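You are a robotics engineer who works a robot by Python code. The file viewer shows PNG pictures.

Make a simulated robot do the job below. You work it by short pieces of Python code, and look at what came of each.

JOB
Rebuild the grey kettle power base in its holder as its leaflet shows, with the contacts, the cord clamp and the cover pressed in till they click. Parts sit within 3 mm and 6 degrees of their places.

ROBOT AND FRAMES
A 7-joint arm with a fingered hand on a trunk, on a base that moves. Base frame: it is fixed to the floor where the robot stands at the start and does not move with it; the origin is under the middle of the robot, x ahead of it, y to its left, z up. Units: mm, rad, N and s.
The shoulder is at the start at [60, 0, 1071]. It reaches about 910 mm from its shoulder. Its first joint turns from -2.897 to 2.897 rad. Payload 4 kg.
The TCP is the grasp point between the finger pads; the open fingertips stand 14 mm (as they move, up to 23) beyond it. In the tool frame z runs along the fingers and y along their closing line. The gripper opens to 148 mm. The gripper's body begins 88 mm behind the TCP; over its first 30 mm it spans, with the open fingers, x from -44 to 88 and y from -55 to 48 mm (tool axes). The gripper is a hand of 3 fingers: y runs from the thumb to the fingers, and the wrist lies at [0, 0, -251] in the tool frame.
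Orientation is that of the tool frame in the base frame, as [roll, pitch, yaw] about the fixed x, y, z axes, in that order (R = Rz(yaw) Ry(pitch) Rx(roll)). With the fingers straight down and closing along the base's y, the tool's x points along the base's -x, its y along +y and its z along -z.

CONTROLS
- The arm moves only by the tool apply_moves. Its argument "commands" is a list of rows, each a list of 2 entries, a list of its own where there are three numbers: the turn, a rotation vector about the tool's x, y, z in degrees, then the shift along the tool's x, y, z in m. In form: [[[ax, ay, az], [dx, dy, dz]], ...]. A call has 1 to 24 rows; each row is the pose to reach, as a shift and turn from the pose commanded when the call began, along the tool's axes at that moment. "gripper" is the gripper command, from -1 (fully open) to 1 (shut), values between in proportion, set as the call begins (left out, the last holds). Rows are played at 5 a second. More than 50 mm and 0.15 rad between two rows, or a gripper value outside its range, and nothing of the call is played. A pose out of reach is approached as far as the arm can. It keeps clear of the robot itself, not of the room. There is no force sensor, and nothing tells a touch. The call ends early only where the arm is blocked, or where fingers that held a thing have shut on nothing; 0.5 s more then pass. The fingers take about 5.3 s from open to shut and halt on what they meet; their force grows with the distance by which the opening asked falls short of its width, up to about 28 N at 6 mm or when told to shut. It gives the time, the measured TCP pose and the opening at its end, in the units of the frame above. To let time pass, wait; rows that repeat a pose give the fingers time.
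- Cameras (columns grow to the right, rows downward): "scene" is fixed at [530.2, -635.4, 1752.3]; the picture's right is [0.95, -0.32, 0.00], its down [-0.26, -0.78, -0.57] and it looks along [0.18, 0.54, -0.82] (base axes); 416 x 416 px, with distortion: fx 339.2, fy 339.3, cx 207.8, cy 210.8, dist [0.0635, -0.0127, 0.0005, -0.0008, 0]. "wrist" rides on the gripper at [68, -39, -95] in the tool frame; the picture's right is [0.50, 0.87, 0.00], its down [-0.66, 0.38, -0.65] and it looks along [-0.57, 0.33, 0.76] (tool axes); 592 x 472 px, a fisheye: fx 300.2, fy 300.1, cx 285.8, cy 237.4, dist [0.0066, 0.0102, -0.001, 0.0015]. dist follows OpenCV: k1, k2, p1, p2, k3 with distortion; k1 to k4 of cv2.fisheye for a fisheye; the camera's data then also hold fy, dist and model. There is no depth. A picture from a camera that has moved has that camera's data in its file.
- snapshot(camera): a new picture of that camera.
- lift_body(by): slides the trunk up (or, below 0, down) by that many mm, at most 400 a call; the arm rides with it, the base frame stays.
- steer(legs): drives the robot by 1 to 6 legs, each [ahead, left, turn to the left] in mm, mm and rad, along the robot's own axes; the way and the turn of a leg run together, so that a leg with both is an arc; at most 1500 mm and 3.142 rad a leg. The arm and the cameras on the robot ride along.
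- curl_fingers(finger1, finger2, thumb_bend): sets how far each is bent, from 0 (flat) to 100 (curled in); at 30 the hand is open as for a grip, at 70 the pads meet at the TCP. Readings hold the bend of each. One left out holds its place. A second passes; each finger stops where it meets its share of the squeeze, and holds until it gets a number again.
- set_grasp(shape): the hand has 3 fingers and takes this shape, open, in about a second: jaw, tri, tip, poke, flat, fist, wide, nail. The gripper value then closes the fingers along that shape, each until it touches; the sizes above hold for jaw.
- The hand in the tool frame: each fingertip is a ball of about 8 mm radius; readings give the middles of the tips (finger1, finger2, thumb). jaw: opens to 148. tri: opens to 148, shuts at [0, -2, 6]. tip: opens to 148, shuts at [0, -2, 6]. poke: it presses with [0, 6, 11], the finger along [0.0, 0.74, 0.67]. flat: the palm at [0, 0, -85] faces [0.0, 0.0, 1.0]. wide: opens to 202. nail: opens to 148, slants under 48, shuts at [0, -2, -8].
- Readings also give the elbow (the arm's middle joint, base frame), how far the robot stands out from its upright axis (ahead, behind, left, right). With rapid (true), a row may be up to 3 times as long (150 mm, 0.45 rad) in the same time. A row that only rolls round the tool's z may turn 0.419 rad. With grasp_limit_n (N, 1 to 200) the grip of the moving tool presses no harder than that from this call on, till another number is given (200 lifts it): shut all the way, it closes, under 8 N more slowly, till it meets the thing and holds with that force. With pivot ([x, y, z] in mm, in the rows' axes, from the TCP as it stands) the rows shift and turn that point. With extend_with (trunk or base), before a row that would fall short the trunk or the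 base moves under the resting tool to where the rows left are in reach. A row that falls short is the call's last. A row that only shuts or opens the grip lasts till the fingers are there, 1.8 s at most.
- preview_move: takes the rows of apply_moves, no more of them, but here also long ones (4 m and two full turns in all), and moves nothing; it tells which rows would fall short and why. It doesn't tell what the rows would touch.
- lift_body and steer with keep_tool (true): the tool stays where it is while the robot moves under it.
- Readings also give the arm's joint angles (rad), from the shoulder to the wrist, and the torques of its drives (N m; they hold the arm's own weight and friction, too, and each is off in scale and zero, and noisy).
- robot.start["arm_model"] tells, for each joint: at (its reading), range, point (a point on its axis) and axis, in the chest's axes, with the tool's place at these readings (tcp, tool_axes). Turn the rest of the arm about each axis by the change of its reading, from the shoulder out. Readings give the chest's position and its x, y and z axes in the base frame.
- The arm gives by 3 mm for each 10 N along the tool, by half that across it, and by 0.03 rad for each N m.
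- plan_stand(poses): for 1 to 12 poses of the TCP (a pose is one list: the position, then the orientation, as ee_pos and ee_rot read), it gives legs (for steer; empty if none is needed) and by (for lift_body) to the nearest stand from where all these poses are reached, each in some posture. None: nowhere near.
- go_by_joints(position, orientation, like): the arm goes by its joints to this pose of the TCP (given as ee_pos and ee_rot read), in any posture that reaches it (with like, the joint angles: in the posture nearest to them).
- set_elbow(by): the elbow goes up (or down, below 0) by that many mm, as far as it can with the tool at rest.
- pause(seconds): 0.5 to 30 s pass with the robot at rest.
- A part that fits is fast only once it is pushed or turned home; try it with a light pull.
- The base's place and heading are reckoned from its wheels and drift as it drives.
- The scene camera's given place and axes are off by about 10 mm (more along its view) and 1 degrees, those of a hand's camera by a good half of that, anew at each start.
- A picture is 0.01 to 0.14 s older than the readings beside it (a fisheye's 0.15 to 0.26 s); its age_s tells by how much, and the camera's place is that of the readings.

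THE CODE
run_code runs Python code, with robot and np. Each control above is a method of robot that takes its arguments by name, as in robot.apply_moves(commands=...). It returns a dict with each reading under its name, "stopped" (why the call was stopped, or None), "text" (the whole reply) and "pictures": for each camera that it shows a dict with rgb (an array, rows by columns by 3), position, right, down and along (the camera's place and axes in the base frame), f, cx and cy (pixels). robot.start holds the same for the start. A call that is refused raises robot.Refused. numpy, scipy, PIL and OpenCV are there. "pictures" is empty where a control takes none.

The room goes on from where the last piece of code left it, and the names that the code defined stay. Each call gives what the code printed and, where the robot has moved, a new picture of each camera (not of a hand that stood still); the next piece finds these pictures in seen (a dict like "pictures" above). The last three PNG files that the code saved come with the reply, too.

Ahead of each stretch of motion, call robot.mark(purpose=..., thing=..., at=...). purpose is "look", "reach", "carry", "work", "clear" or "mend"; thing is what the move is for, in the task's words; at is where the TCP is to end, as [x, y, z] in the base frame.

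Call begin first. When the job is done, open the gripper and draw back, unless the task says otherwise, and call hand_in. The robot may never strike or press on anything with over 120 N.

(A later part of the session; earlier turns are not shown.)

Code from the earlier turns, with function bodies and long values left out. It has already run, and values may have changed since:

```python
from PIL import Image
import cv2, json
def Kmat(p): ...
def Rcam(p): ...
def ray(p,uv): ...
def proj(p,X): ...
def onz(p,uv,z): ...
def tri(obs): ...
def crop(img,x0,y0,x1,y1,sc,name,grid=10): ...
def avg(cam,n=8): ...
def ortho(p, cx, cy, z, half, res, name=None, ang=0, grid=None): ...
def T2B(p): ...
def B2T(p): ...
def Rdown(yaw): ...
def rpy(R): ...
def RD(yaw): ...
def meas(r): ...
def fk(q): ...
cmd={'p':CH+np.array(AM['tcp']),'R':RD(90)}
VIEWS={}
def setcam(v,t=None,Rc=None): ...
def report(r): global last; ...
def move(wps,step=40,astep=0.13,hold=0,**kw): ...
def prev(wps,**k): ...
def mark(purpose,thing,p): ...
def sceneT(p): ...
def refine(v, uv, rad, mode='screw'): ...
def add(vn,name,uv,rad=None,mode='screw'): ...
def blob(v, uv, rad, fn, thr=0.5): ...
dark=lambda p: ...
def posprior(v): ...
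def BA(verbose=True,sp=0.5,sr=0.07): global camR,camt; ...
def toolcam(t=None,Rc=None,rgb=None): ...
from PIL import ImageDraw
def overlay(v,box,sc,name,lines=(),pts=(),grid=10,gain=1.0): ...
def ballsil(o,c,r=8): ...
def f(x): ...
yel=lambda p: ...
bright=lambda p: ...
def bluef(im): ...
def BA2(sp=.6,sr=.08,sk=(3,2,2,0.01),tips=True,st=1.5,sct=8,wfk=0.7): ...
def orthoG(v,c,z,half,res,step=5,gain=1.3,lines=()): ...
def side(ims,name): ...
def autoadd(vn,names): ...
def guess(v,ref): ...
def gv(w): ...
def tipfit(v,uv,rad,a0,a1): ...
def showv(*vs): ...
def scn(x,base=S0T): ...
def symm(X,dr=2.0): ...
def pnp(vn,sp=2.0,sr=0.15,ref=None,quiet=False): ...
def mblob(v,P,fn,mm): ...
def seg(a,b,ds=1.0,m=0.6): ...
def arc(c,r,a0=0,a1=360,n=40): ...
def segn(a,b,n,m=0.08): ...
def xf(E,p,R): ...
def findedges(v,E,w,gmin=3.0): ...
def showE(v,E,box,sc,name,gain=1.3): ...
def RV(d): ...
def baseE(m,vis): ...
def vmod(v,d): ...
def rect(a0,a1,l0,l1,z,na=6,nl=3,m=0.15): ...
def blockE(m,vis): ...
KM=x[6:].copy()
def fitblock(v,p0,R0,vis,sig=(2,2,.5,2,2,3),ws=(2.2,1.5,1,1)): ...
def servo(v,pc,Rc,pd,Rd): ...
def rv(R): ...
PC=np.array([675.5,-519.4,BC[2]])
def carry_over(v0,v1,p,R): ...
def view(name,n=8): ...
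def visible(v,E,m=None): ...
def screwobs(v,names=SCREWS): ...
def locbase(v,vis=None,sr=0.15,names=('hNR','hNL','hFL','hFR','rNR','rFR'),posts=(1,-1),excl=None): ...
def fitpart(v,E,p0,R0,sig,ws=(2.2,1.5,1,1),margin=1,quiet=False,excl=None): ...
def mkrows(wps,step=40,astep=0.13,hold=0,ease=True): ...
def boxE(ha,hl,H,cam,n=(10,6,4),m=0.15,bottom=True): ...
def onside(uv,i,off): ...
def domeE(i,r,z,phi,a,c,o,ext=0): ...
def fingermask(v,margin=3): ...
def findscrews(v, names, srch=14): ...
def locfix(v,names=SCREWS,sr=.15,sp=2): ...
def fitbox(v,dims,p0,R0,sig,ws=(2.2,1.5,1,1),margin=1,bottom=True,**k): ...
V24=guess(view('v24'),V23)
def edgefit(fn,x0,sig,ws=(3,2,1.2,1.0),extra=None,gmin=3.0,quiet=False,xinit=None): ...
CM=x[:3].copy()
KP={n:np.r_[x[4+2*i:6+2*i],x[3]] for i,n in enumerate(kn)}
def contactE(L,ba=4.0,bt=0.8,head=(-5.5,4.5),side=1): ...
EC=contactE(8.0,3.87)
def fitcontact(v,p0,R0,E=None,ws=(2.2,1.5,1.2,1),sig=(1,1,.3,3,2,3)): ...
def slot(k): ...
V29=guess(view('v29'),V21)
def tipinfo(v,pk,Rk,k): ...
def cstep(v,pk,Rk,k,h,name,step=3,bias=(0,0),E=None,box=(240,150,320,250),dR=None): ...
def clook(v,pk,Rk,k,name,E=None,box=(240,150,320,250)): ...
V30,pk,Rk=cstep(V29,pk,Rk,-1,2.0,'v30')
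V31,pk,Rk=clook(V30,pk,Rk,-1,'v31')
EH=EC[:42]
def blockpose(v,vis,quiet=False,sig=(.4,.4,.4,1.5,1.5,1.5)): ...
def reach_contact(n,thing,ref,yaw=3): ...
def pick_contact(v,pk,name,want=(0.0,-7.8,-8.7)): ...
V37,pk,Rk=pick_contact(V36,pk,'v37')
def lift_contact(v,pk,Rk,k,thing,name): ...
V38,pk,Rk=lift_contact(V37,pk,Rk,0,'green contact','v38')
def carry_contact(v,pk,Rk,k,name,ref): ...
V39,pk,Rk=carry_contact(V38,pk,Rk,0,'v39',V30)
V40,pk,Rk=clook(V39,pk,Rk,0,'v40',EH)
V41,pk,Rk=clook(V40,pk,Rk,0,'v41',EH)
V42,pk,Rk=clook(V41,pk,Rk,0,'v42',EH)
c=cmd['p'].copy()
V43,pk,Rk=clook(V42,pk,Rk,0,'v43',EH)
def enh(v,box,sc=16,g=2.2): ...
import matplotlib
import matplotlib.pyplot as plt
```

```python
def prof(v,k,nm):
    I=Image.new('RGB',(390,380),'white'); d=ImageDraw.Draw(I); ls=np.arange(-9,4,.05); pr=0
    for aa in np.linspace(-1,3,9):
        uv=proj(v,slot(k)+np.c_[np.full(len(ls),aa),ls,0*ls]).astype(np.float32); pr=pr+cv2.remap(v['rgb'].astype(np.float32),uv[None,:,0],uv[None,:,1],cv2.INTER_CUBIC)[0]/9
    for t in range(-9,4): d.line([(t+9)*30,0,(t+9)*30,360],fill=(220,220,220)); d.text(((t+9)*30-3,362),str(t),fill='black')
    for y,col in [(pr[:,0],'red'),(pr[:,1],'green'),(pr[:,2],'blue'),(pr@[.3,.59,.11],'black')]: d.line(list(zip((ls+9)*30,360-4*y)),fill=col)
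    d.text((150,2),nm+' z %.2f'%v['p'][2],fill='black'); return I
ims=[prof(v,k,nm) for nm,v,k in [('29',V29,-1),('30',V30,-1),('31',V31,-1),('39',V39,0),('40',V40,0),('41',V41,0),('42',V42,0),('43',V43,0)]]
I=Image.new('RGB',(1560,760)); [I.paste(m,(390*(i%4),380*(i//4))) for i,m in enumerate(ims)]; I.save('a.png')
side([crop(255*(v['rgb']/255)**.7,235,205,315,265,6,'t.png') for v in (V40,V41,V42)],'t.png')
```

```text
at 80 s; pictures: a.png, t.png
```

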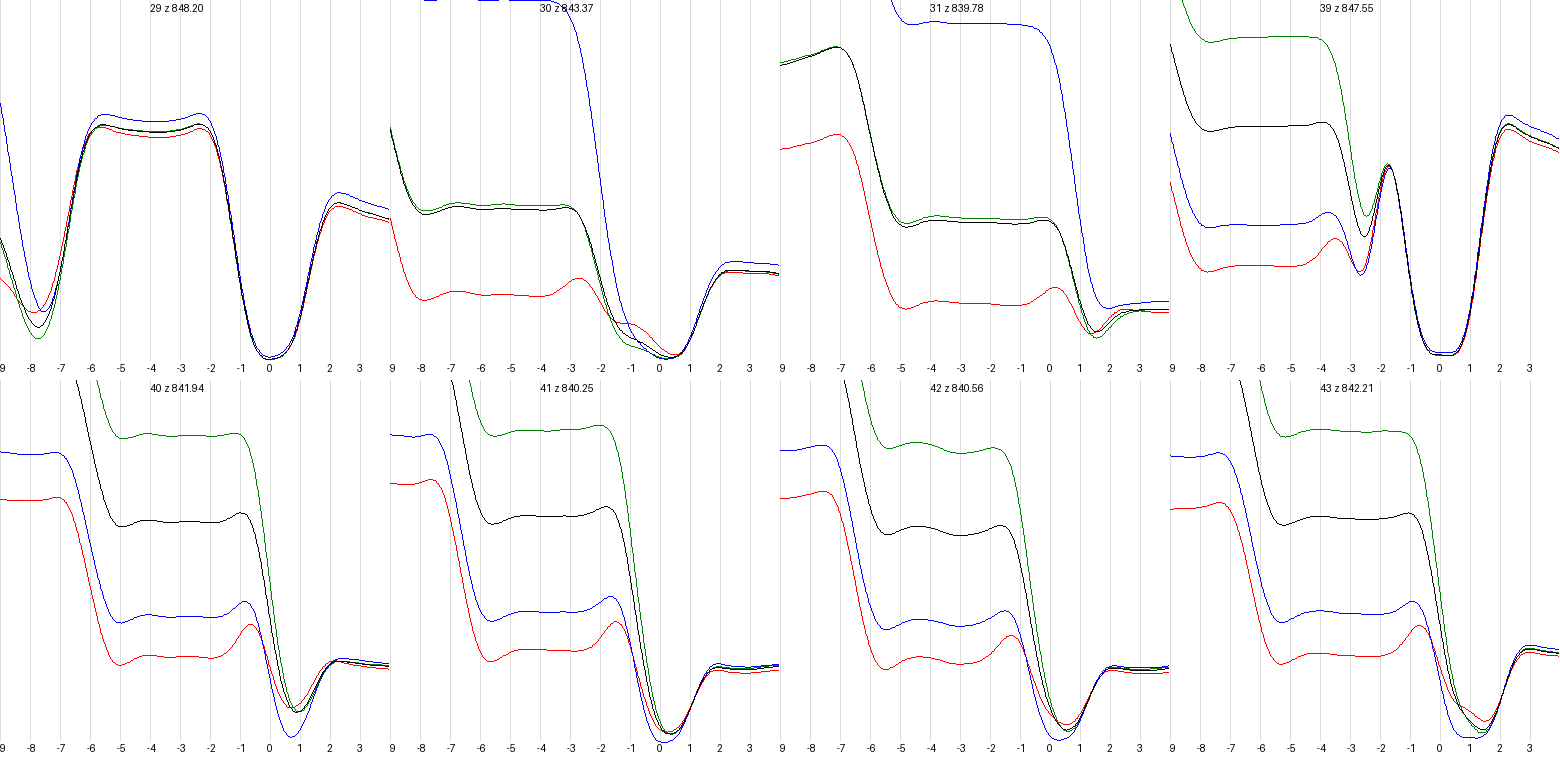

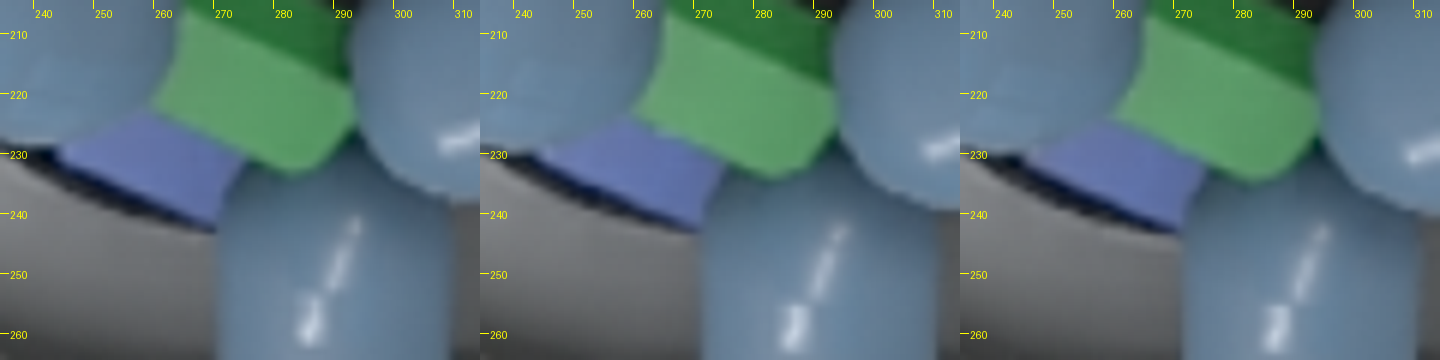

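```python
c=cmd['p'].copy()
move([(c+[0,-0.05,-3.2],None,1.1)])
V44,pk,Rk=clook(V43,pk,Rk,0,'v44',EH); blockpose(V44,{'e':'l','slots':(1,),'marks':(1,)});
prof(V44,0,'44').save('t.png')
```

```text
t 81.2 stopped None | cmd [ 682.63 -518.45  839.02] meas-cmd [-0.23 -0.66  2.88] fk-cmd [ 0.14 -0.95  2.97] chest [-1.46  1.64  0.4 ]
  rot err [-0.16 -0.06 -0.11] w 14.8 bend [74.0, 74.0, 56.0] tips [[9.0, 5.7, -8.9], [-7.3, 5.1, -8.9], [-0.4, -21.6, -8.7]]
  q [-0.34, 0.56, -0.517, 2.086, 0.499, 0.641, -0.536] tau [-0.47, -10.36, -0.93, -2.7, 0.06, 0.33, 0.07]
hand [ 682.89 -520.44  840.43] p-cmd [ 0.26 -1.99  1.41] p-fk [ 0.23 -1.13 -1.54] rot-cmd [-0.28 -0.13 -0.23] {'hFL': 0.99}
in tool [ 0.93 -7.5  -9.16] rot vs block [ 1.33 -0.52  0.44] top-slot [-0.22 -0.21 15.67] tip-slot [-0.08  0.17 -0.63]
  block-pocket [-0.04 -0.06  8.09] rot [0.05 0.43 0.03]
at 81 s; pictures: scene, wrist, a.png, t.png
```

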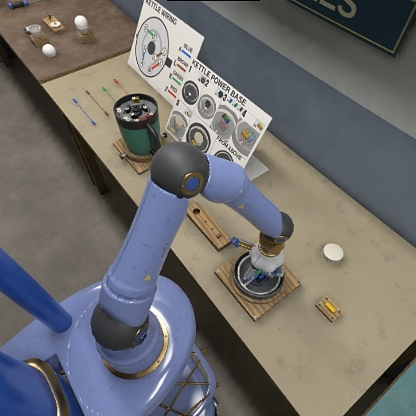

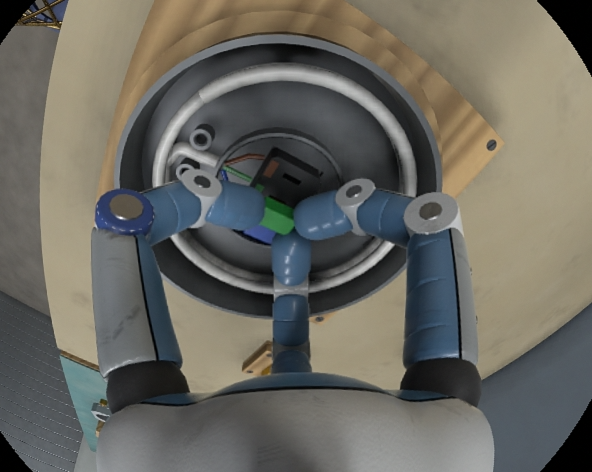

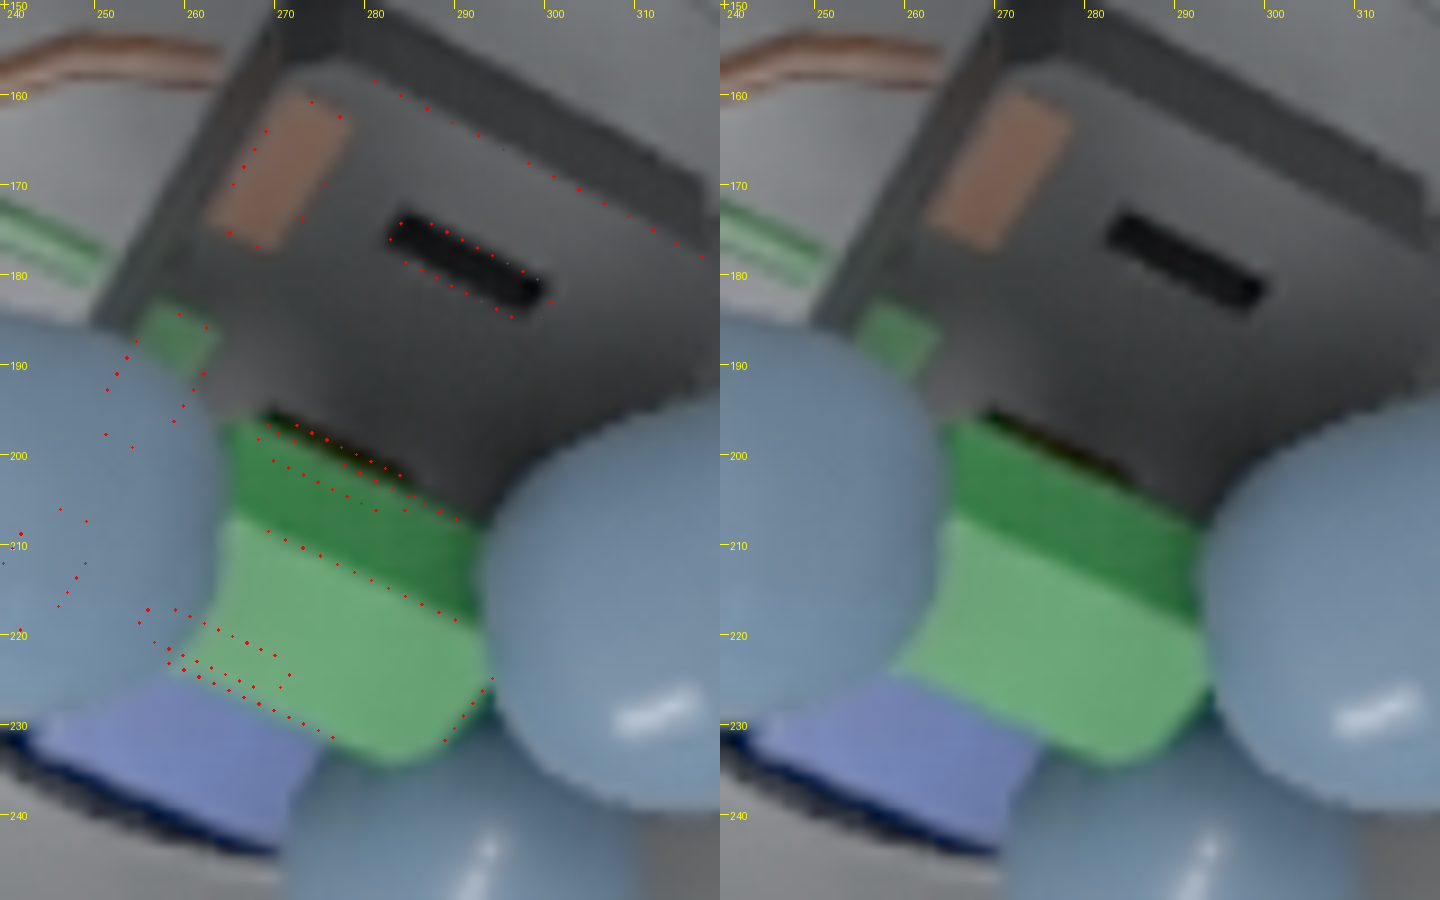

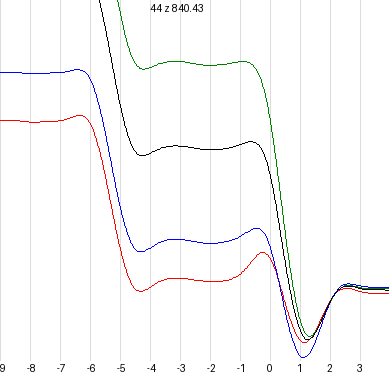

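```python
tipc=cmd['p']+(slot(0)+[-0.2,0.2,0]-V44['p'])
def pivot(c,R,pt,d): D=RV(d); return pt+D@(c-pt),D@R
c1,R1=pivot(cmd['p'],cmd['R'],tipc,[-9,0,3]); c0,R0_=pivot(cmd['p'],cmd['R'],tipc,[-4.5,0,1.5])
move([(c0+[0,0,-0.3],R0_),(c1+[0,0,-1.4],R1)],astep=0.03)
V45,pk,Rk=clook(V44,pk,Rk,0,'v45',EH); blockpose(V45,{'e':'l','slots':(1,),'marks':(1,)});
prof(V45,0,'45').save('t.png')
```

```text
t 83.2 stopped None | cmd [ 682.65 -517.06  837.68] meas-cmd [-1.68 -0.    1.82] fk-cmd [ 0.41 -0.74  2.39] chest [-1.43  1.73  0.3 ]
  rot err [-0.03 -0.34 -0.22] w 14.6 bend [74.0, 74.0, 56.0] tips [[9.0, 5.7, -8.9], [-7.9, 5.1, -8.6], [0.4, -20.9, -8.4]]
  q [-0.529, 0.592, -0.62, 2.101, 0.37, 0.581, -0.382] tau [-0.42, -9.32, -0.82, -2.35, 0.14, 0.29, -0.01]
hand [ 682.92 -519.45  839.14] p-cmd [ 0.27 -2.4   1.46] p-fk [ 0.49 -1.88 -0.77] rot-cmd [-0.19 -0.49 -0.28] {'hFL': 1.21}
in tool [ 0.82 -7.55 -9.15] rot vs block [-6.76 -0.84  2.1 ] top-slot [-0.35  1.72 14.16] tip-slot [-0.08 -0.19 -2.03]
  block-pocket [0.03 0.11 7.91] rot [-0.92  1.09  0.03]
at 83 s; pictures: scene, wrist, a.png, t.png
```

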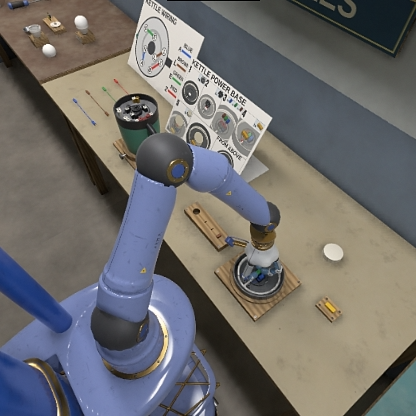

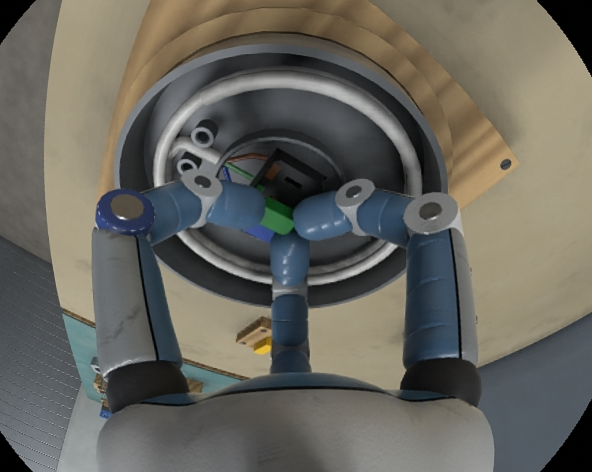

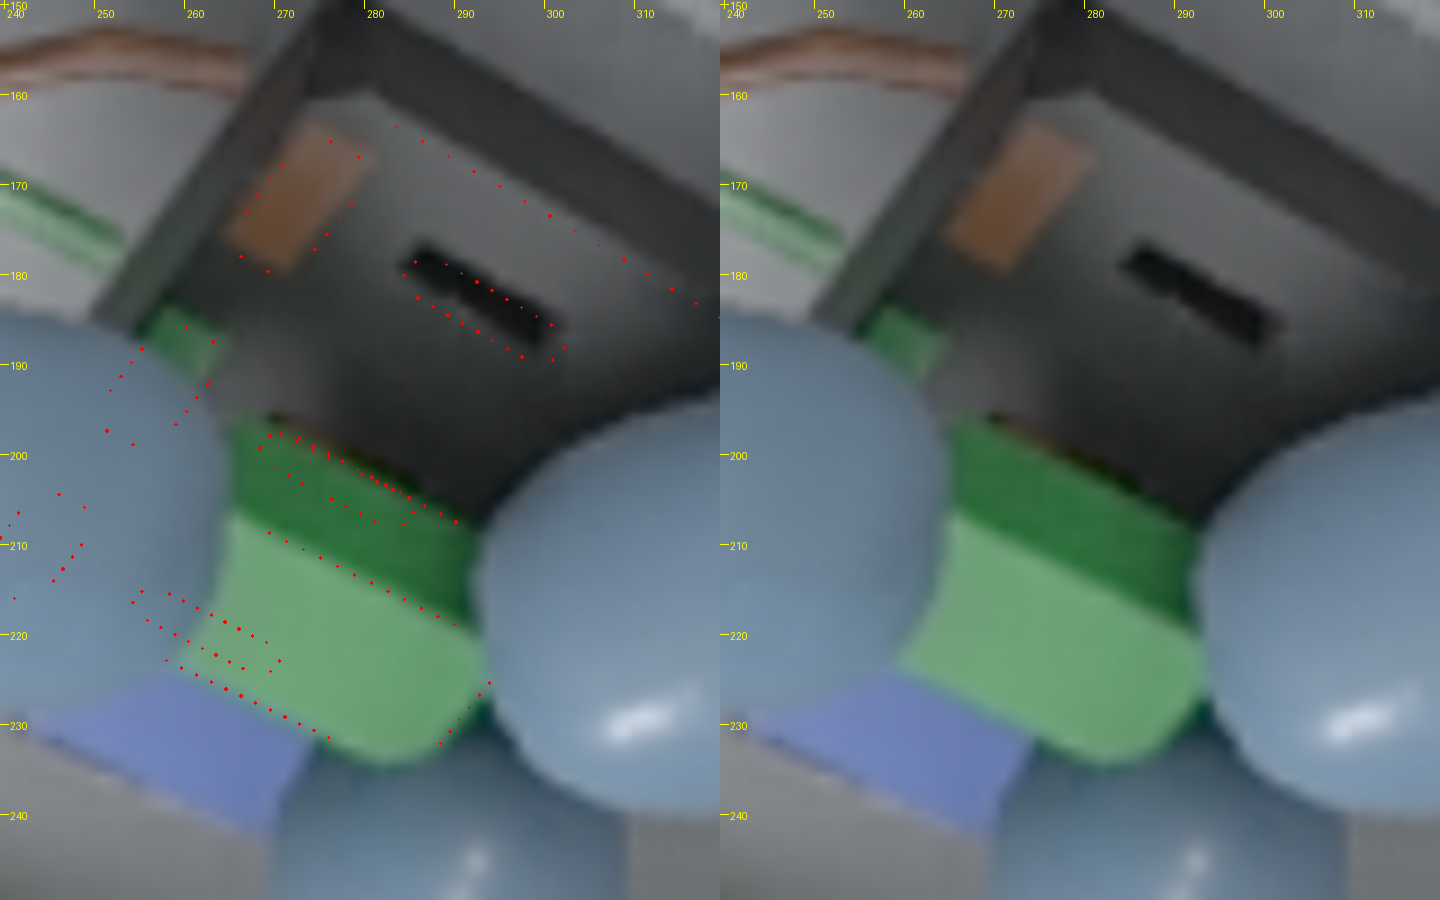

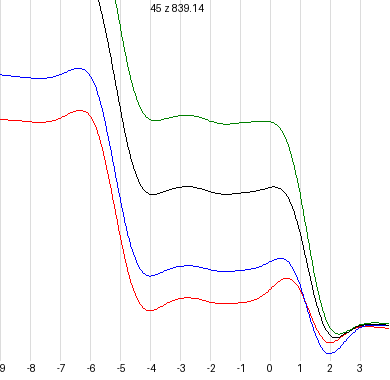

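```python
mark('clear','green contact',cmd['p']+[0,0,40])
move([(cmd['p'],None)],gripper=gv(38))
V46=guess(view('v46'),V45); locbase(V46)
vis1={'e':'l','slots':(1,),'marks':(0,1)}
KB,KR_=blockpose(V46,vis1); KR=RV([0,0,rv(KR_)[2]])
pk,Rk,E=fitbox(V46,CM,slot(0)+[0,0,8.3],KR,(.5,.5,1,2,2,2)); tipinfo(V46,pk,Rk,0)
showE(V46,E,(220,130,340,260),9,'a.png',1.6);
```

```text
t 84.6 stopped None | cmd [ 682.65 -517.06  837.68] meas-cmd [ 0.19  0.23 -0.18] fk-cmd [ 0.02 -0.42  1.55] chest [-1.21  1.77  0.3 ]
  rot err [ 0.08 -0.22 -0.23] w 39.1 bend [64.0, 62.0, 52.0] tips [[22.9, 14.9, -7.5], [-25.9, 15.5, -8.3], [0.4, -27.6, -8.4]]
  q [-0.525, 0.593, -0.616, 2.101, 0.372, 0.581, -0.384] tau [0.16, -11.56, -2.14, -3.52, -0.08, 0.02, -0.01]
hand [ 682.32 -518.55  837.61] p-cmd [-0.33 -1.49 -0.07] p-fk [-0.4  -1.27 -1.1 ] rot-cmd [-0.1  -0.35 -0.27] {'hFL': 0.04}
  block-pocket [ 0.27 -0.33  8.65] rot [0.16 0.4  0.03]
edges 84 / 88 med res px 0.111 
  x [ 0.13 -0.39  1.24 -1.4   0.73  3.11] 
  sd [0.11 0.23 0.27 0.48 0.48 0.53]
in tool [-2.   -6.61 -5.96] rot vs block [-1.4   0.74  3.11] top-slot [ 0.13 -0.39  9.54] tip-slot [-0.07 -0.8  -6.75]
at 85 s; pictures: scene, wrist, a.png
```

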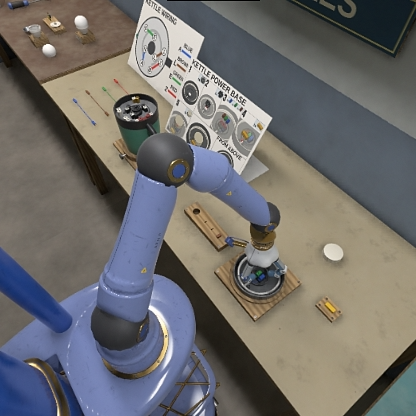

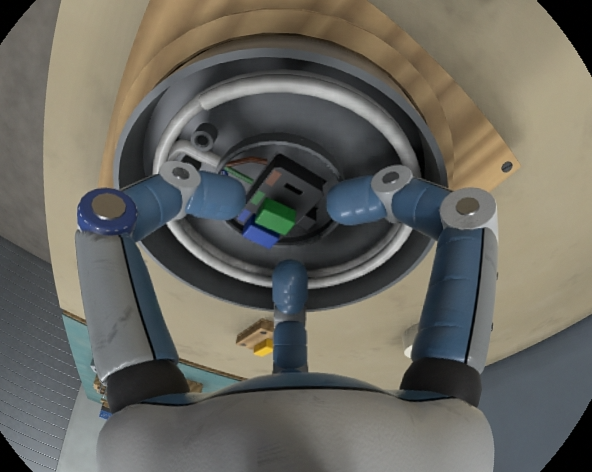

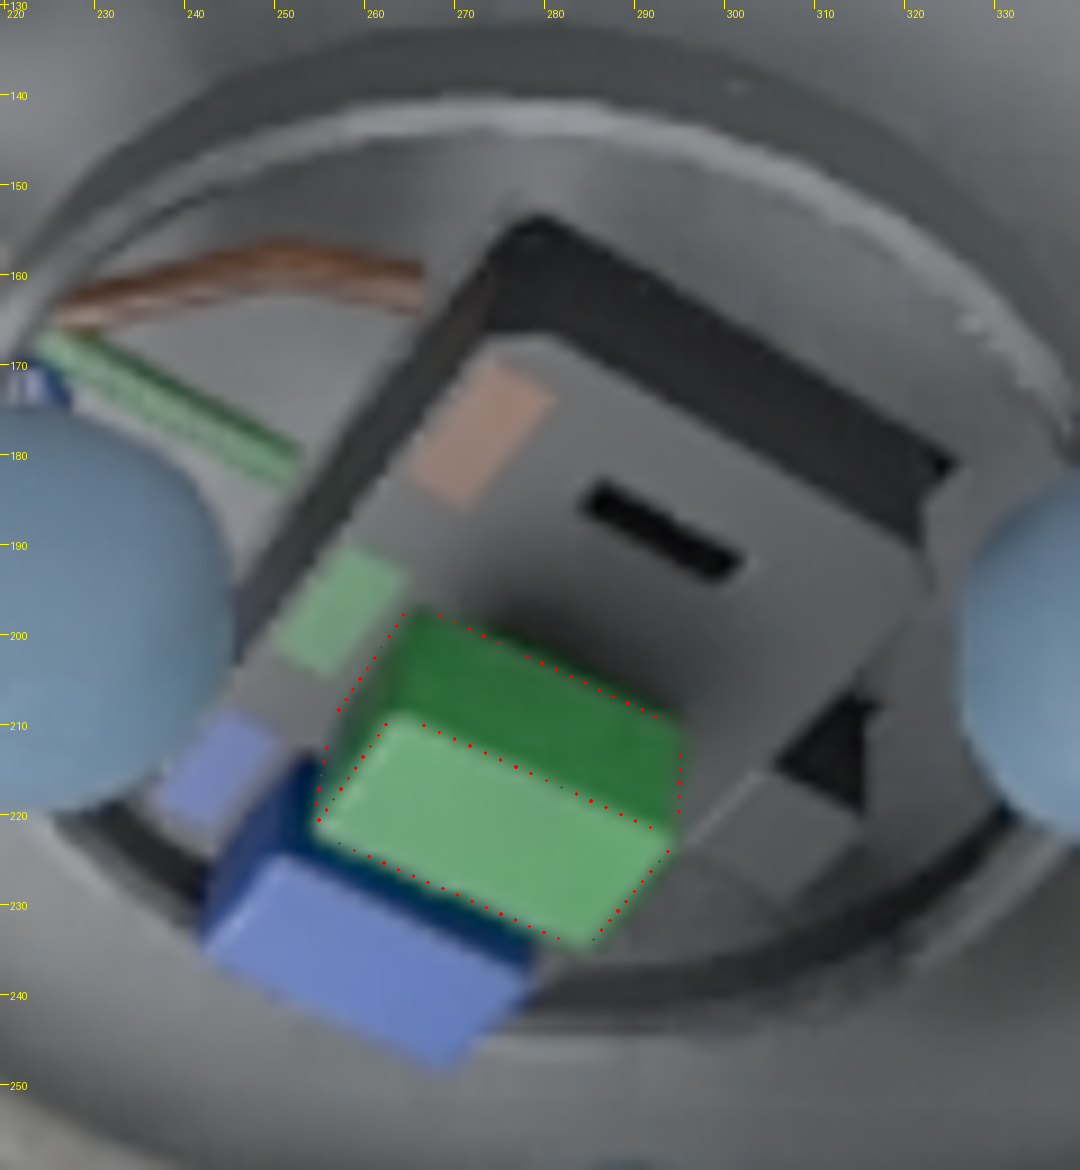

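```python
def topfit(v,k,h=8.5,quiet=True):
    E=np.vstack([segn([-7.8,s*4.6,0],[7.8,s*4.6,0],16) for s in (1,-1)]+[segn([s*7.8,-4.6,0],[s*7.8,4.6,0],10) for s in (1,-1)])
    p,R,E=fitpart(v,E,slot(k)+[0,0,h],KR,(.15,.15,2,.5,.5,2),ws=(2.5,1.5,1),quiet=quiet); print('  contact',k,KR.T@(p-slot(k)),rv(KR.T@R)); return p,R,E
topfit(V46,-1); topfit(V46,0,9.5)
def reach_contact(n,thing,ref,yaw,want):
    Rg=RD(yaw); pg=KP[n]-Rg@np.array(want); c=pg-[0.5,0.2,0]
    mark('reach',thing,c); p=cmd['p'].copy()
    move([(p+[0,0,14],None,7),(p+[0,12,40],None,20),(c+[0,-30,48],Rg,40),(c+[0,0,24],Rg,22),(c+[0,0,8],Rg,9)],gripper=gv(41))
    v=guess(view('h'+n),ref); locfix(v)
    pk,Rk,E=fitbox(v,CM,KP[n],np.eye(3),(1,1,.1,.5,.5,2),quiet=True); print('in tool',v['R'].T@(pk-v['p']),rv(Rk))
    showE(v,E,(170,130,410,320),5,'a.png'); return v,pk,Rk
V47,pk,Rk=reach_contact('kBr','brown contact',V24,5,(-0.6,-8.3,-8.5))
```

```text
contact -1 [0.14 0.02 8.64] [-0.07  0.3  -0.56]
  contact 0 [-0.05 -0.04  9.97] [-0.66  0.59  3.03]
t 87.9 stopped None | cmd [ 673.24 -342.28  832.6 ] meas-cmd [ 0.31 -0.44  0.7 ] fk-cmd [ 0.2  -1.12  1.82] chest [-1.21  1.77  0.6 ]
  rot err [ 0.05  0.04 -0.1 ] w 40.9 bend [63.0, 63.0, 52.0] tips [[24.7, 13.9, -7.3], [-24.3, 13.8, -7.5], [-0.5, -28.5, -8.1]]
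  q [-0.785, 0.599, -0.506, 2.046, 0.496, 0.616, -0.145] tau [0.74, -11.49, -1.41, -3.92, 0.04, -0.04, -0.06]
Traceback (most recent call last):
  File "code80", line 13, in <module>
    V47,pk,Rk=reach_contact('kBr','brown contact',V24,5,(-0.6,-8.3,-8.5))
              ~~~~~~~~~~~~~^^^^^^^^^^^^^^^^^^^^^^^^^^^^^^^^^^^^^^^^^^^^^^
  File "code80", line 10, in reach_contact
    v=guess(view('h'+n),ref); locfix(v)
                              ~~~~~~^^^
  File "code54", line 33, in locfix
    s=least_squares(lambda x:np.r_[np.concatenate([(proj(vmod(w0,x),P)-u)/.3 for _,P,u in ob]),x[:3]/sp,x[3:]/sr],np.zeros(6),loss='soft_l1',f_scale=2); v.update(vmod(w0,s.x))
  File "code54", line 33, in <lambda>
    s=least_squares(lambda x:np.r_[np.concatenate([(proj(vmod(w0,x),P)-u)/.3 for _,P,u in ob]),x[:3]/sp,x[3:]/sr],np.zeros(6),loss='soft_l1',f_scale=2); v.update(vmod(w0,s.x))
                                   ~~~~~~~~~~~~~~^^^^^^^^^^^^^^^^^^^^^^^^^^^^^^^^^^^^^^^^^^^^^
ValueError: need at least one array to concatenate
at 88 s; pictures: scene, wrist
```

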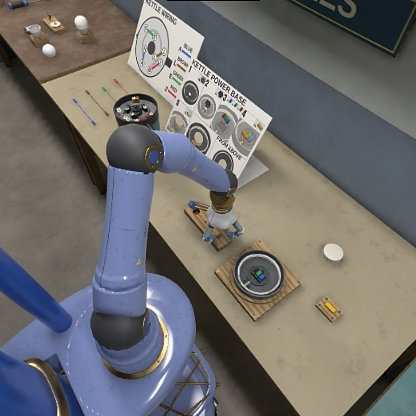

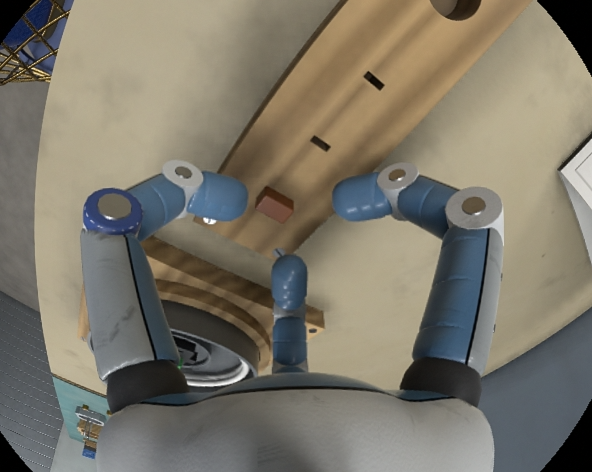

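```python
V47=VIEWS['hkBr']
RS={}
for n,v in (('kG',V38),('kBl',V37)):
    P=np.r_[KP[n][:2],824.25]; RS[n]=onz(v,mblob(v,P,dark,6),824.25); print(RS[n])
_findscrews=findscrews
def findscrews(v,names):
    ob=_findscrews(v,names); m=fingermask(v,12)
    for n,P in RS.items():
        if visible(v,P[None],m)[0] and np.linalg.norm(P-v['position'])<190:
            uv=proj(v,P); g=cv2.GaussianBlur(v['rgb'].mean(2),(0,0),2.5); x0,y0=int(uv[0])-6,int(uv[1])-6; iy,ix=np.unravel_index(g[y0:y0+13,x0:x0+13].argmin(),(13,13))
            ob.append((n,P,blob(v,(x0+ix,y0+iy),6.5*300/np.linalg.norm(P-v['position']),dark)))
    return ob
locfix(V47,sr=.08)
pk,Rk,E=fitbox(V47,CM,KP['kBr'],np.eye(3),(1,1,.1,.5,.5,2)); print('in tool',V47['R'].T@(pk-V47['p']),rv(Rk))
showE(V47,E,(170,130,410,320),5,'a.png');
```

```text
[ 665.48 -272.96  824.25]
[ 665.35 -308.09  824.25]
hand [ 673.5  -342.53  833.33] p-cmd [ 0.26 -0.25  0.73] p-fk [ 0.03  0.67 -0.76] rot-cmd [-0.04 -0.16 -0.11] {'kG': 0.02, 'kBl': 0.03}
edges 88 / 88 med res px 0.172 
  x [ 0.07  0.19  0.05 -0.4   0.64 -0.52] 
  sd [0.05 0.07 0.1  0.35 0.37 0.45]
in tool [-0.01 -7.94  0.15] [-0.4   0.64 -0.52]
at 88 s; pictures: a.png
```

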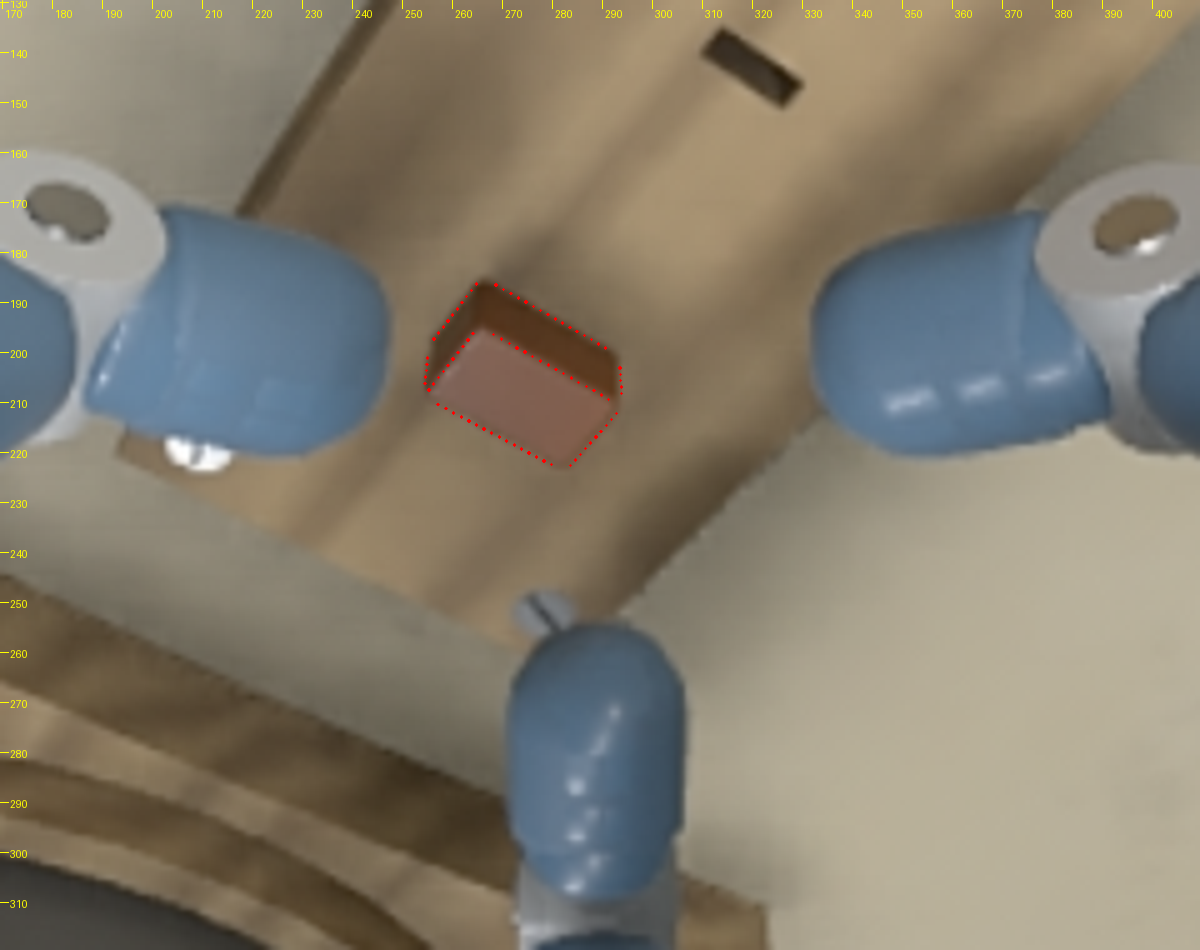

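```python
pg=pk-V47['R']@np.array([-0.6,-8.3,-7.9]); c=V47['cmd'][0]+pg-V47['p']
move([(c+[0,0,4],None,4),(c,None,2.5)])
V48=guess(view('v48'),V47); locfix(V48,sr=.08)
pk,Rk,E=fitbox(V48,CM,pk,np.eye(3),(1,1,.1,.5,.5,2),quiet=True); print('in tool',V48['R'].T@(pk-V48['p']),rv(Rk))
```

```text
t 89.2 stopped None | cmd [ 673.57 -341.67  824.54] meas-cmd [-0.21  0.27  0.36] fk-cmd [ 0.84 -0.46  0.86] chest [-1.3  1.8  0.6]
  rot err [ 0.05  0.04 -0.1 ] w 40.9 bend [63.0, 63.0, 52.0] tips [[24.7, 13.9, -7.3], [-24.3, 13.8, -7.5], [-0.5, -28.5, -8.1]]
  q [-0.773, 0.621, -0.489, 2.042, 0.51, 0.597, -0.155] tau [0.6, -11.63, -1.8, -3.72, 0.04, -0.04, -0.03]
hand [ 674.21 -341.62  824.69] p-cmd [0.64 0.04 0.15] p-fk [ 0.12  0.28 -0.56] rot-cmd [-0.05 -0.17 -0.09] {'rNR': 0.07, 'kG': 0.07, 'kBl': 0.09}
in tool [-0.91 -8.75 -8.5 ] [-0.48  0.54 -0.03]
at 89 s; pictures: scene, wrist
```

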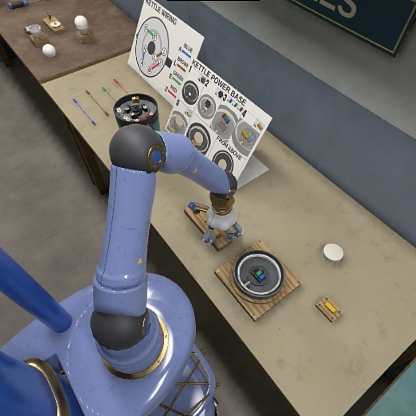

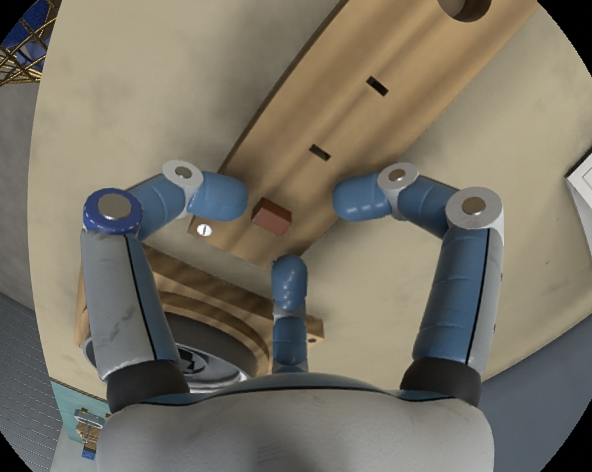

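```python
move([(cmd['p']+[-0.4,-0.3,0],None)],hold=1,gripper=1,grasp_limit_n=6)
V49=guess(view('v49'),V48); locfix(V49,sr=.08)
pk,Rk,E=fitbox(V49,CM,pk,np.eye(3),(1,1,.1,3,1,3),quiet=True); print('in tool',V49['R'].T@(pk-V49['p']),rv(Rk))
showE(V49,E,(210,170,360,290),8,'a.png');
```

```text
t 92.0 stopped None | cmd [ 673.17 -341.97  824.54] meas-cmd [ 0.34  0.73 -0.04] fk-cmd [ 1.24 -0.16  0.86] chest [-1.21  1.77  0.6 ]
  rot err [ 0.05  0.04 -0.1 ] w 12.8 bend [75.0, 74.0, 55.0] tips [[6.9, 4.4, -8.8], [-8.3, 5.5, -8.0], [-0.7, -21.6, -8.8]]
  q [-0.773, 0.621, -0.489, 2.042, 0.51, 0.597, -0.155] tau [-0.28, -12.4, -1.53, -3.69, 0.0, 0.08, 0.02]
hand [ 674.19 -341.48  824.13] p-cmd [ 1.02  0.49 -0.41] p-fk [ 0.05  0.38 -1.  ] rot-cmd [-0.03 -0.18 -0.15] {'rNR': 0.34, 'kG': 0.08, 'kBl': 0.19}
in tool [-1.17 -8.76 -9.08] [ 0.92 -0.17 -2.41]
at 92 s; pictures: scene, wrist, a.png
```

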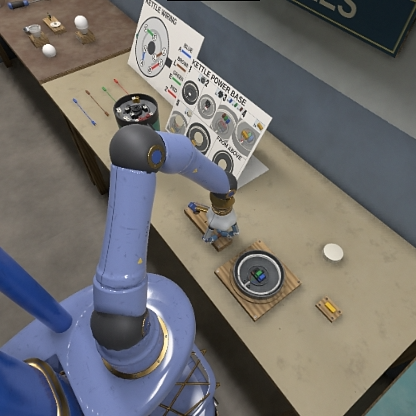

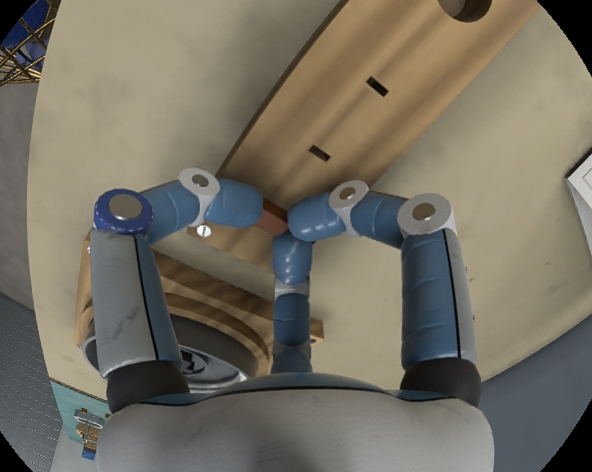

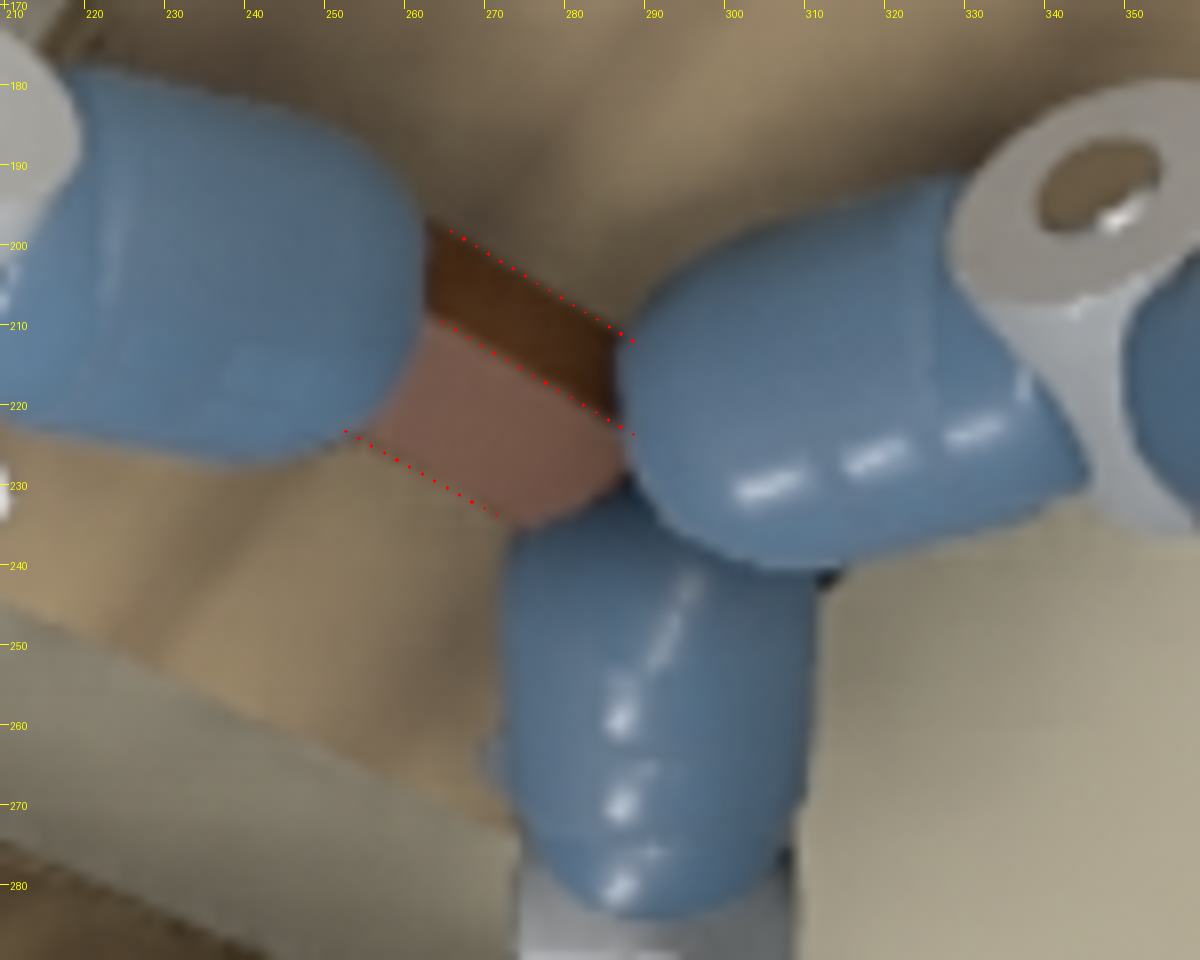

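```python
def lift_contact(v,pk,Rk,k,thing,name):
    mark('carry',thing,slot(k)+[8,0,0]); c=cmd['p'].copy()
    move([(c+[0,0,9],None,3),(c+[0,0,19],None,5)])
    w=guess(view(name),v); locfix(w,sr=.08)
    p0,R0=carry_over(v,w,pk,Rk)
    pk,Rk,E=fitcontact(w,p0,R0,EC[:36],ws=(3.5,2.5,1.5,1),sig=(.3,1,.1,4,1,5)); print('in tool',w['R'].T@(pk-w['p']),rv(Rk))
    pk,Rk,E=fitcontact(w,pk,Rk,sig=(1,1,.1,3,2,3),ws=(1.5,1.2,1)); print('in tool',w['R'].T@(pk-w['p']),rv(Rk))
    box=(250,180,305,245); side([showE(w,E,box,12,'a.png'),crop(w['rgb'],*box,12,'a.png')],'a.png'); return w,pk,Rk
V50,pk,Rk=lift_contact(V49,pk,Rk,1,'brown contact','v50')
```

```text
t 93.5 stopped None | cmd [ 673.17 -341.97  843.54] meas-cmd [-0.83  1.01  0.96] fk-cmd [0.19 0.17 0.56] chest [-1.21  1.77  0.6 ]
  rot err [ 0.05  0.04 -0.1 ] w 12.3 bend [75.0, 74.0, 55.0] tips [[6.9, 4.4, -8.8], [-8.3, 5.5, -8.0], [-0.7, -21.6, -8.8]]
  q [-0.798, 0.578, -0.518, 2.042, 0.475, 0.639, -0.126] tau [0.52, -11.73, -2.04, -4.19, -0.03, 0.13, 0.04]
hand [ 673.02 -341.22  842.11] p-cmd [-0.15  0.74 -1.43] p-fk [-0.04  0.32 -2.11] rot-cmd [-0.01 -0.16 -0.14] {'kG': 0.05, 'kBl': 0.05}
in tool [-1.42 -8.78 -9.1 ] [ 3.61 -0.14 -3.14]
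in tool [-1.3  -9.48 -9.11] [ 4.37 -0.49 -3.16]
at 94 s; pictures: scene, wrist, a.png
```

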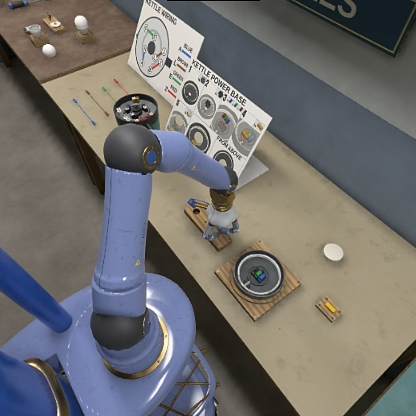

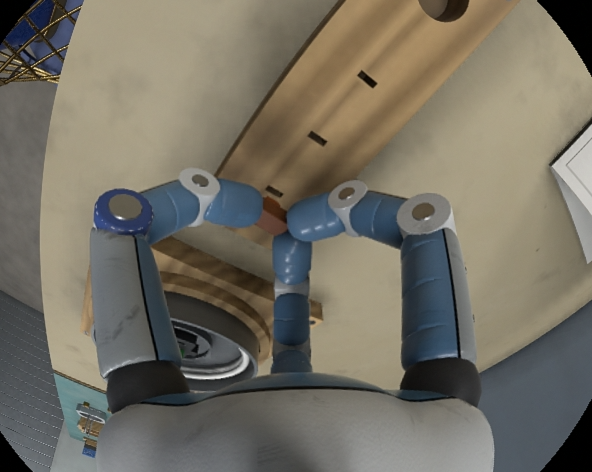

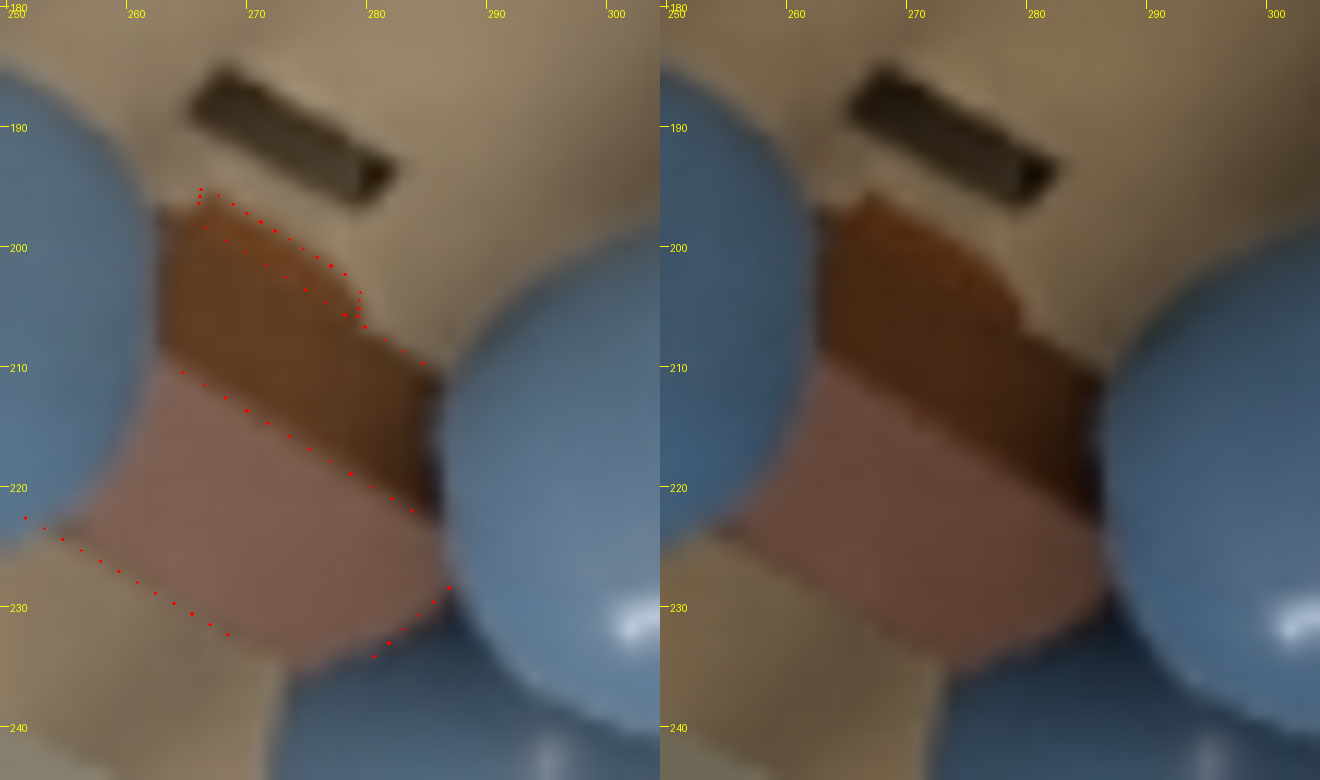

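```python
ECb=np.vstack([EC[:12],EC[12:13],EC[21:24],EC[26:36],EC[42:]]); EH=np.vstack([EC[:12],EC[12:13],EC[21:24],EC[26:36]])
pk,Rk,E=fitcontact(V50,pk+[0.4,0,0],RV([0,1.2,-.8])@Rk,ECb,sig=(.1,1,.05,3,2,3),ws=(1.2,1)); print(V50['R'].T@(pk-V50['p']),rv(Rk))
def carry_contact(v,pk,Rk,k,name,ref,dR):
    p,R=servo(v,pk,Rk,slot(k)+[0,0,6.5]+dR@[0,0,16.3],dR@KR); p=p+(v['p']-v['cmd'][0])-[0.1,-2.2,-0.2]; c=cmd['p'].copy()
    move([(c+[0,-12,22],None,25),(np.r_[c[:2]+[3,-50],878],None,40),([p[0],p[1]+20,878],R,40),(p+[0,0,10],R,20),(p,R,10)])
    w=guess(view(name),ref); locbase(w)
    pk,Rk,E=fitcontact(w,*carry_over(v,w,pk,Rk),ECb,sig=(.2,1,.05,3,1.5,3),ws=(1.5,1,1)); tipinfo(w,pk,Rk,k)
    box=(240,150,320,250); a=showE(w,np.vstack([E,xf(blockE(KM,{'e':'l'}),KB,KR)]),box,9,'a.png',1.7); b=crop(255*(w['rgb']/255)**(1/1.7),*box,9,'a.png'); side([a,b],'a.png')
    return w,pk,Rk
KB[2]=PC[2]+8.4; KB[1]-=0.15
V51,pk,Rk=carry_contact(V50,pk,Rk,1,'v51',V46,RV([-3,0,0])); vis1={'e':'l','slots':(1,),'marks':(1,)}; blockpose(V51,vis1,sig=(.5,.5,.05,.2,.2,1.5));
```

```text
[-1.34 -9.09 -9.12] [ 4.44  1.06 -4.05]
t 96.2 stopped None | cmd [ 684.65 -501.66  847.89] meas-cmd [-0.52 -0.02  1.11] fk-cmd [-0.1  -1.14  1.45] chest [-1.01  0.12  0.3 ]
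  rot err [-0.19  0.03 -0.04] w 12.3 bend [74.0, 74.0, 55.0] tips [[7.8, 4.7, -8.1], [-8.3, 5.5, -8.0], [-0.7, -21.6, -8.8]]
  q [-0.572, 0.553, -0.618, 2.121, 0.335, 0.562, -0.412] tau [-0.19, -11.13, -2.2, -3.49, -0.11, -0.01, 0.05]
hand [ 685.   -503.14  847.63] p-cmd [ 0.35 -1.48 -0.26] p-fk [ 0.58 -0.68 -1.6 ] rot-cmd [-0.39 -0.13 -0.21] {'hFL': 0.26, 'rFR': 1.91}
in tool [-1.04 -9.1  -9.16] rot vs block [-5.24  0.26 -0.1 ] top-slot [ 0.2   1.95 22.74] tip-slot [0.12 0.46 6.51]
  block-pocket [ 0.4 -0.5  8.4] rot [0.02 0.01 0.01]
at 96 s; pictures: scene, wrist, a.png
```

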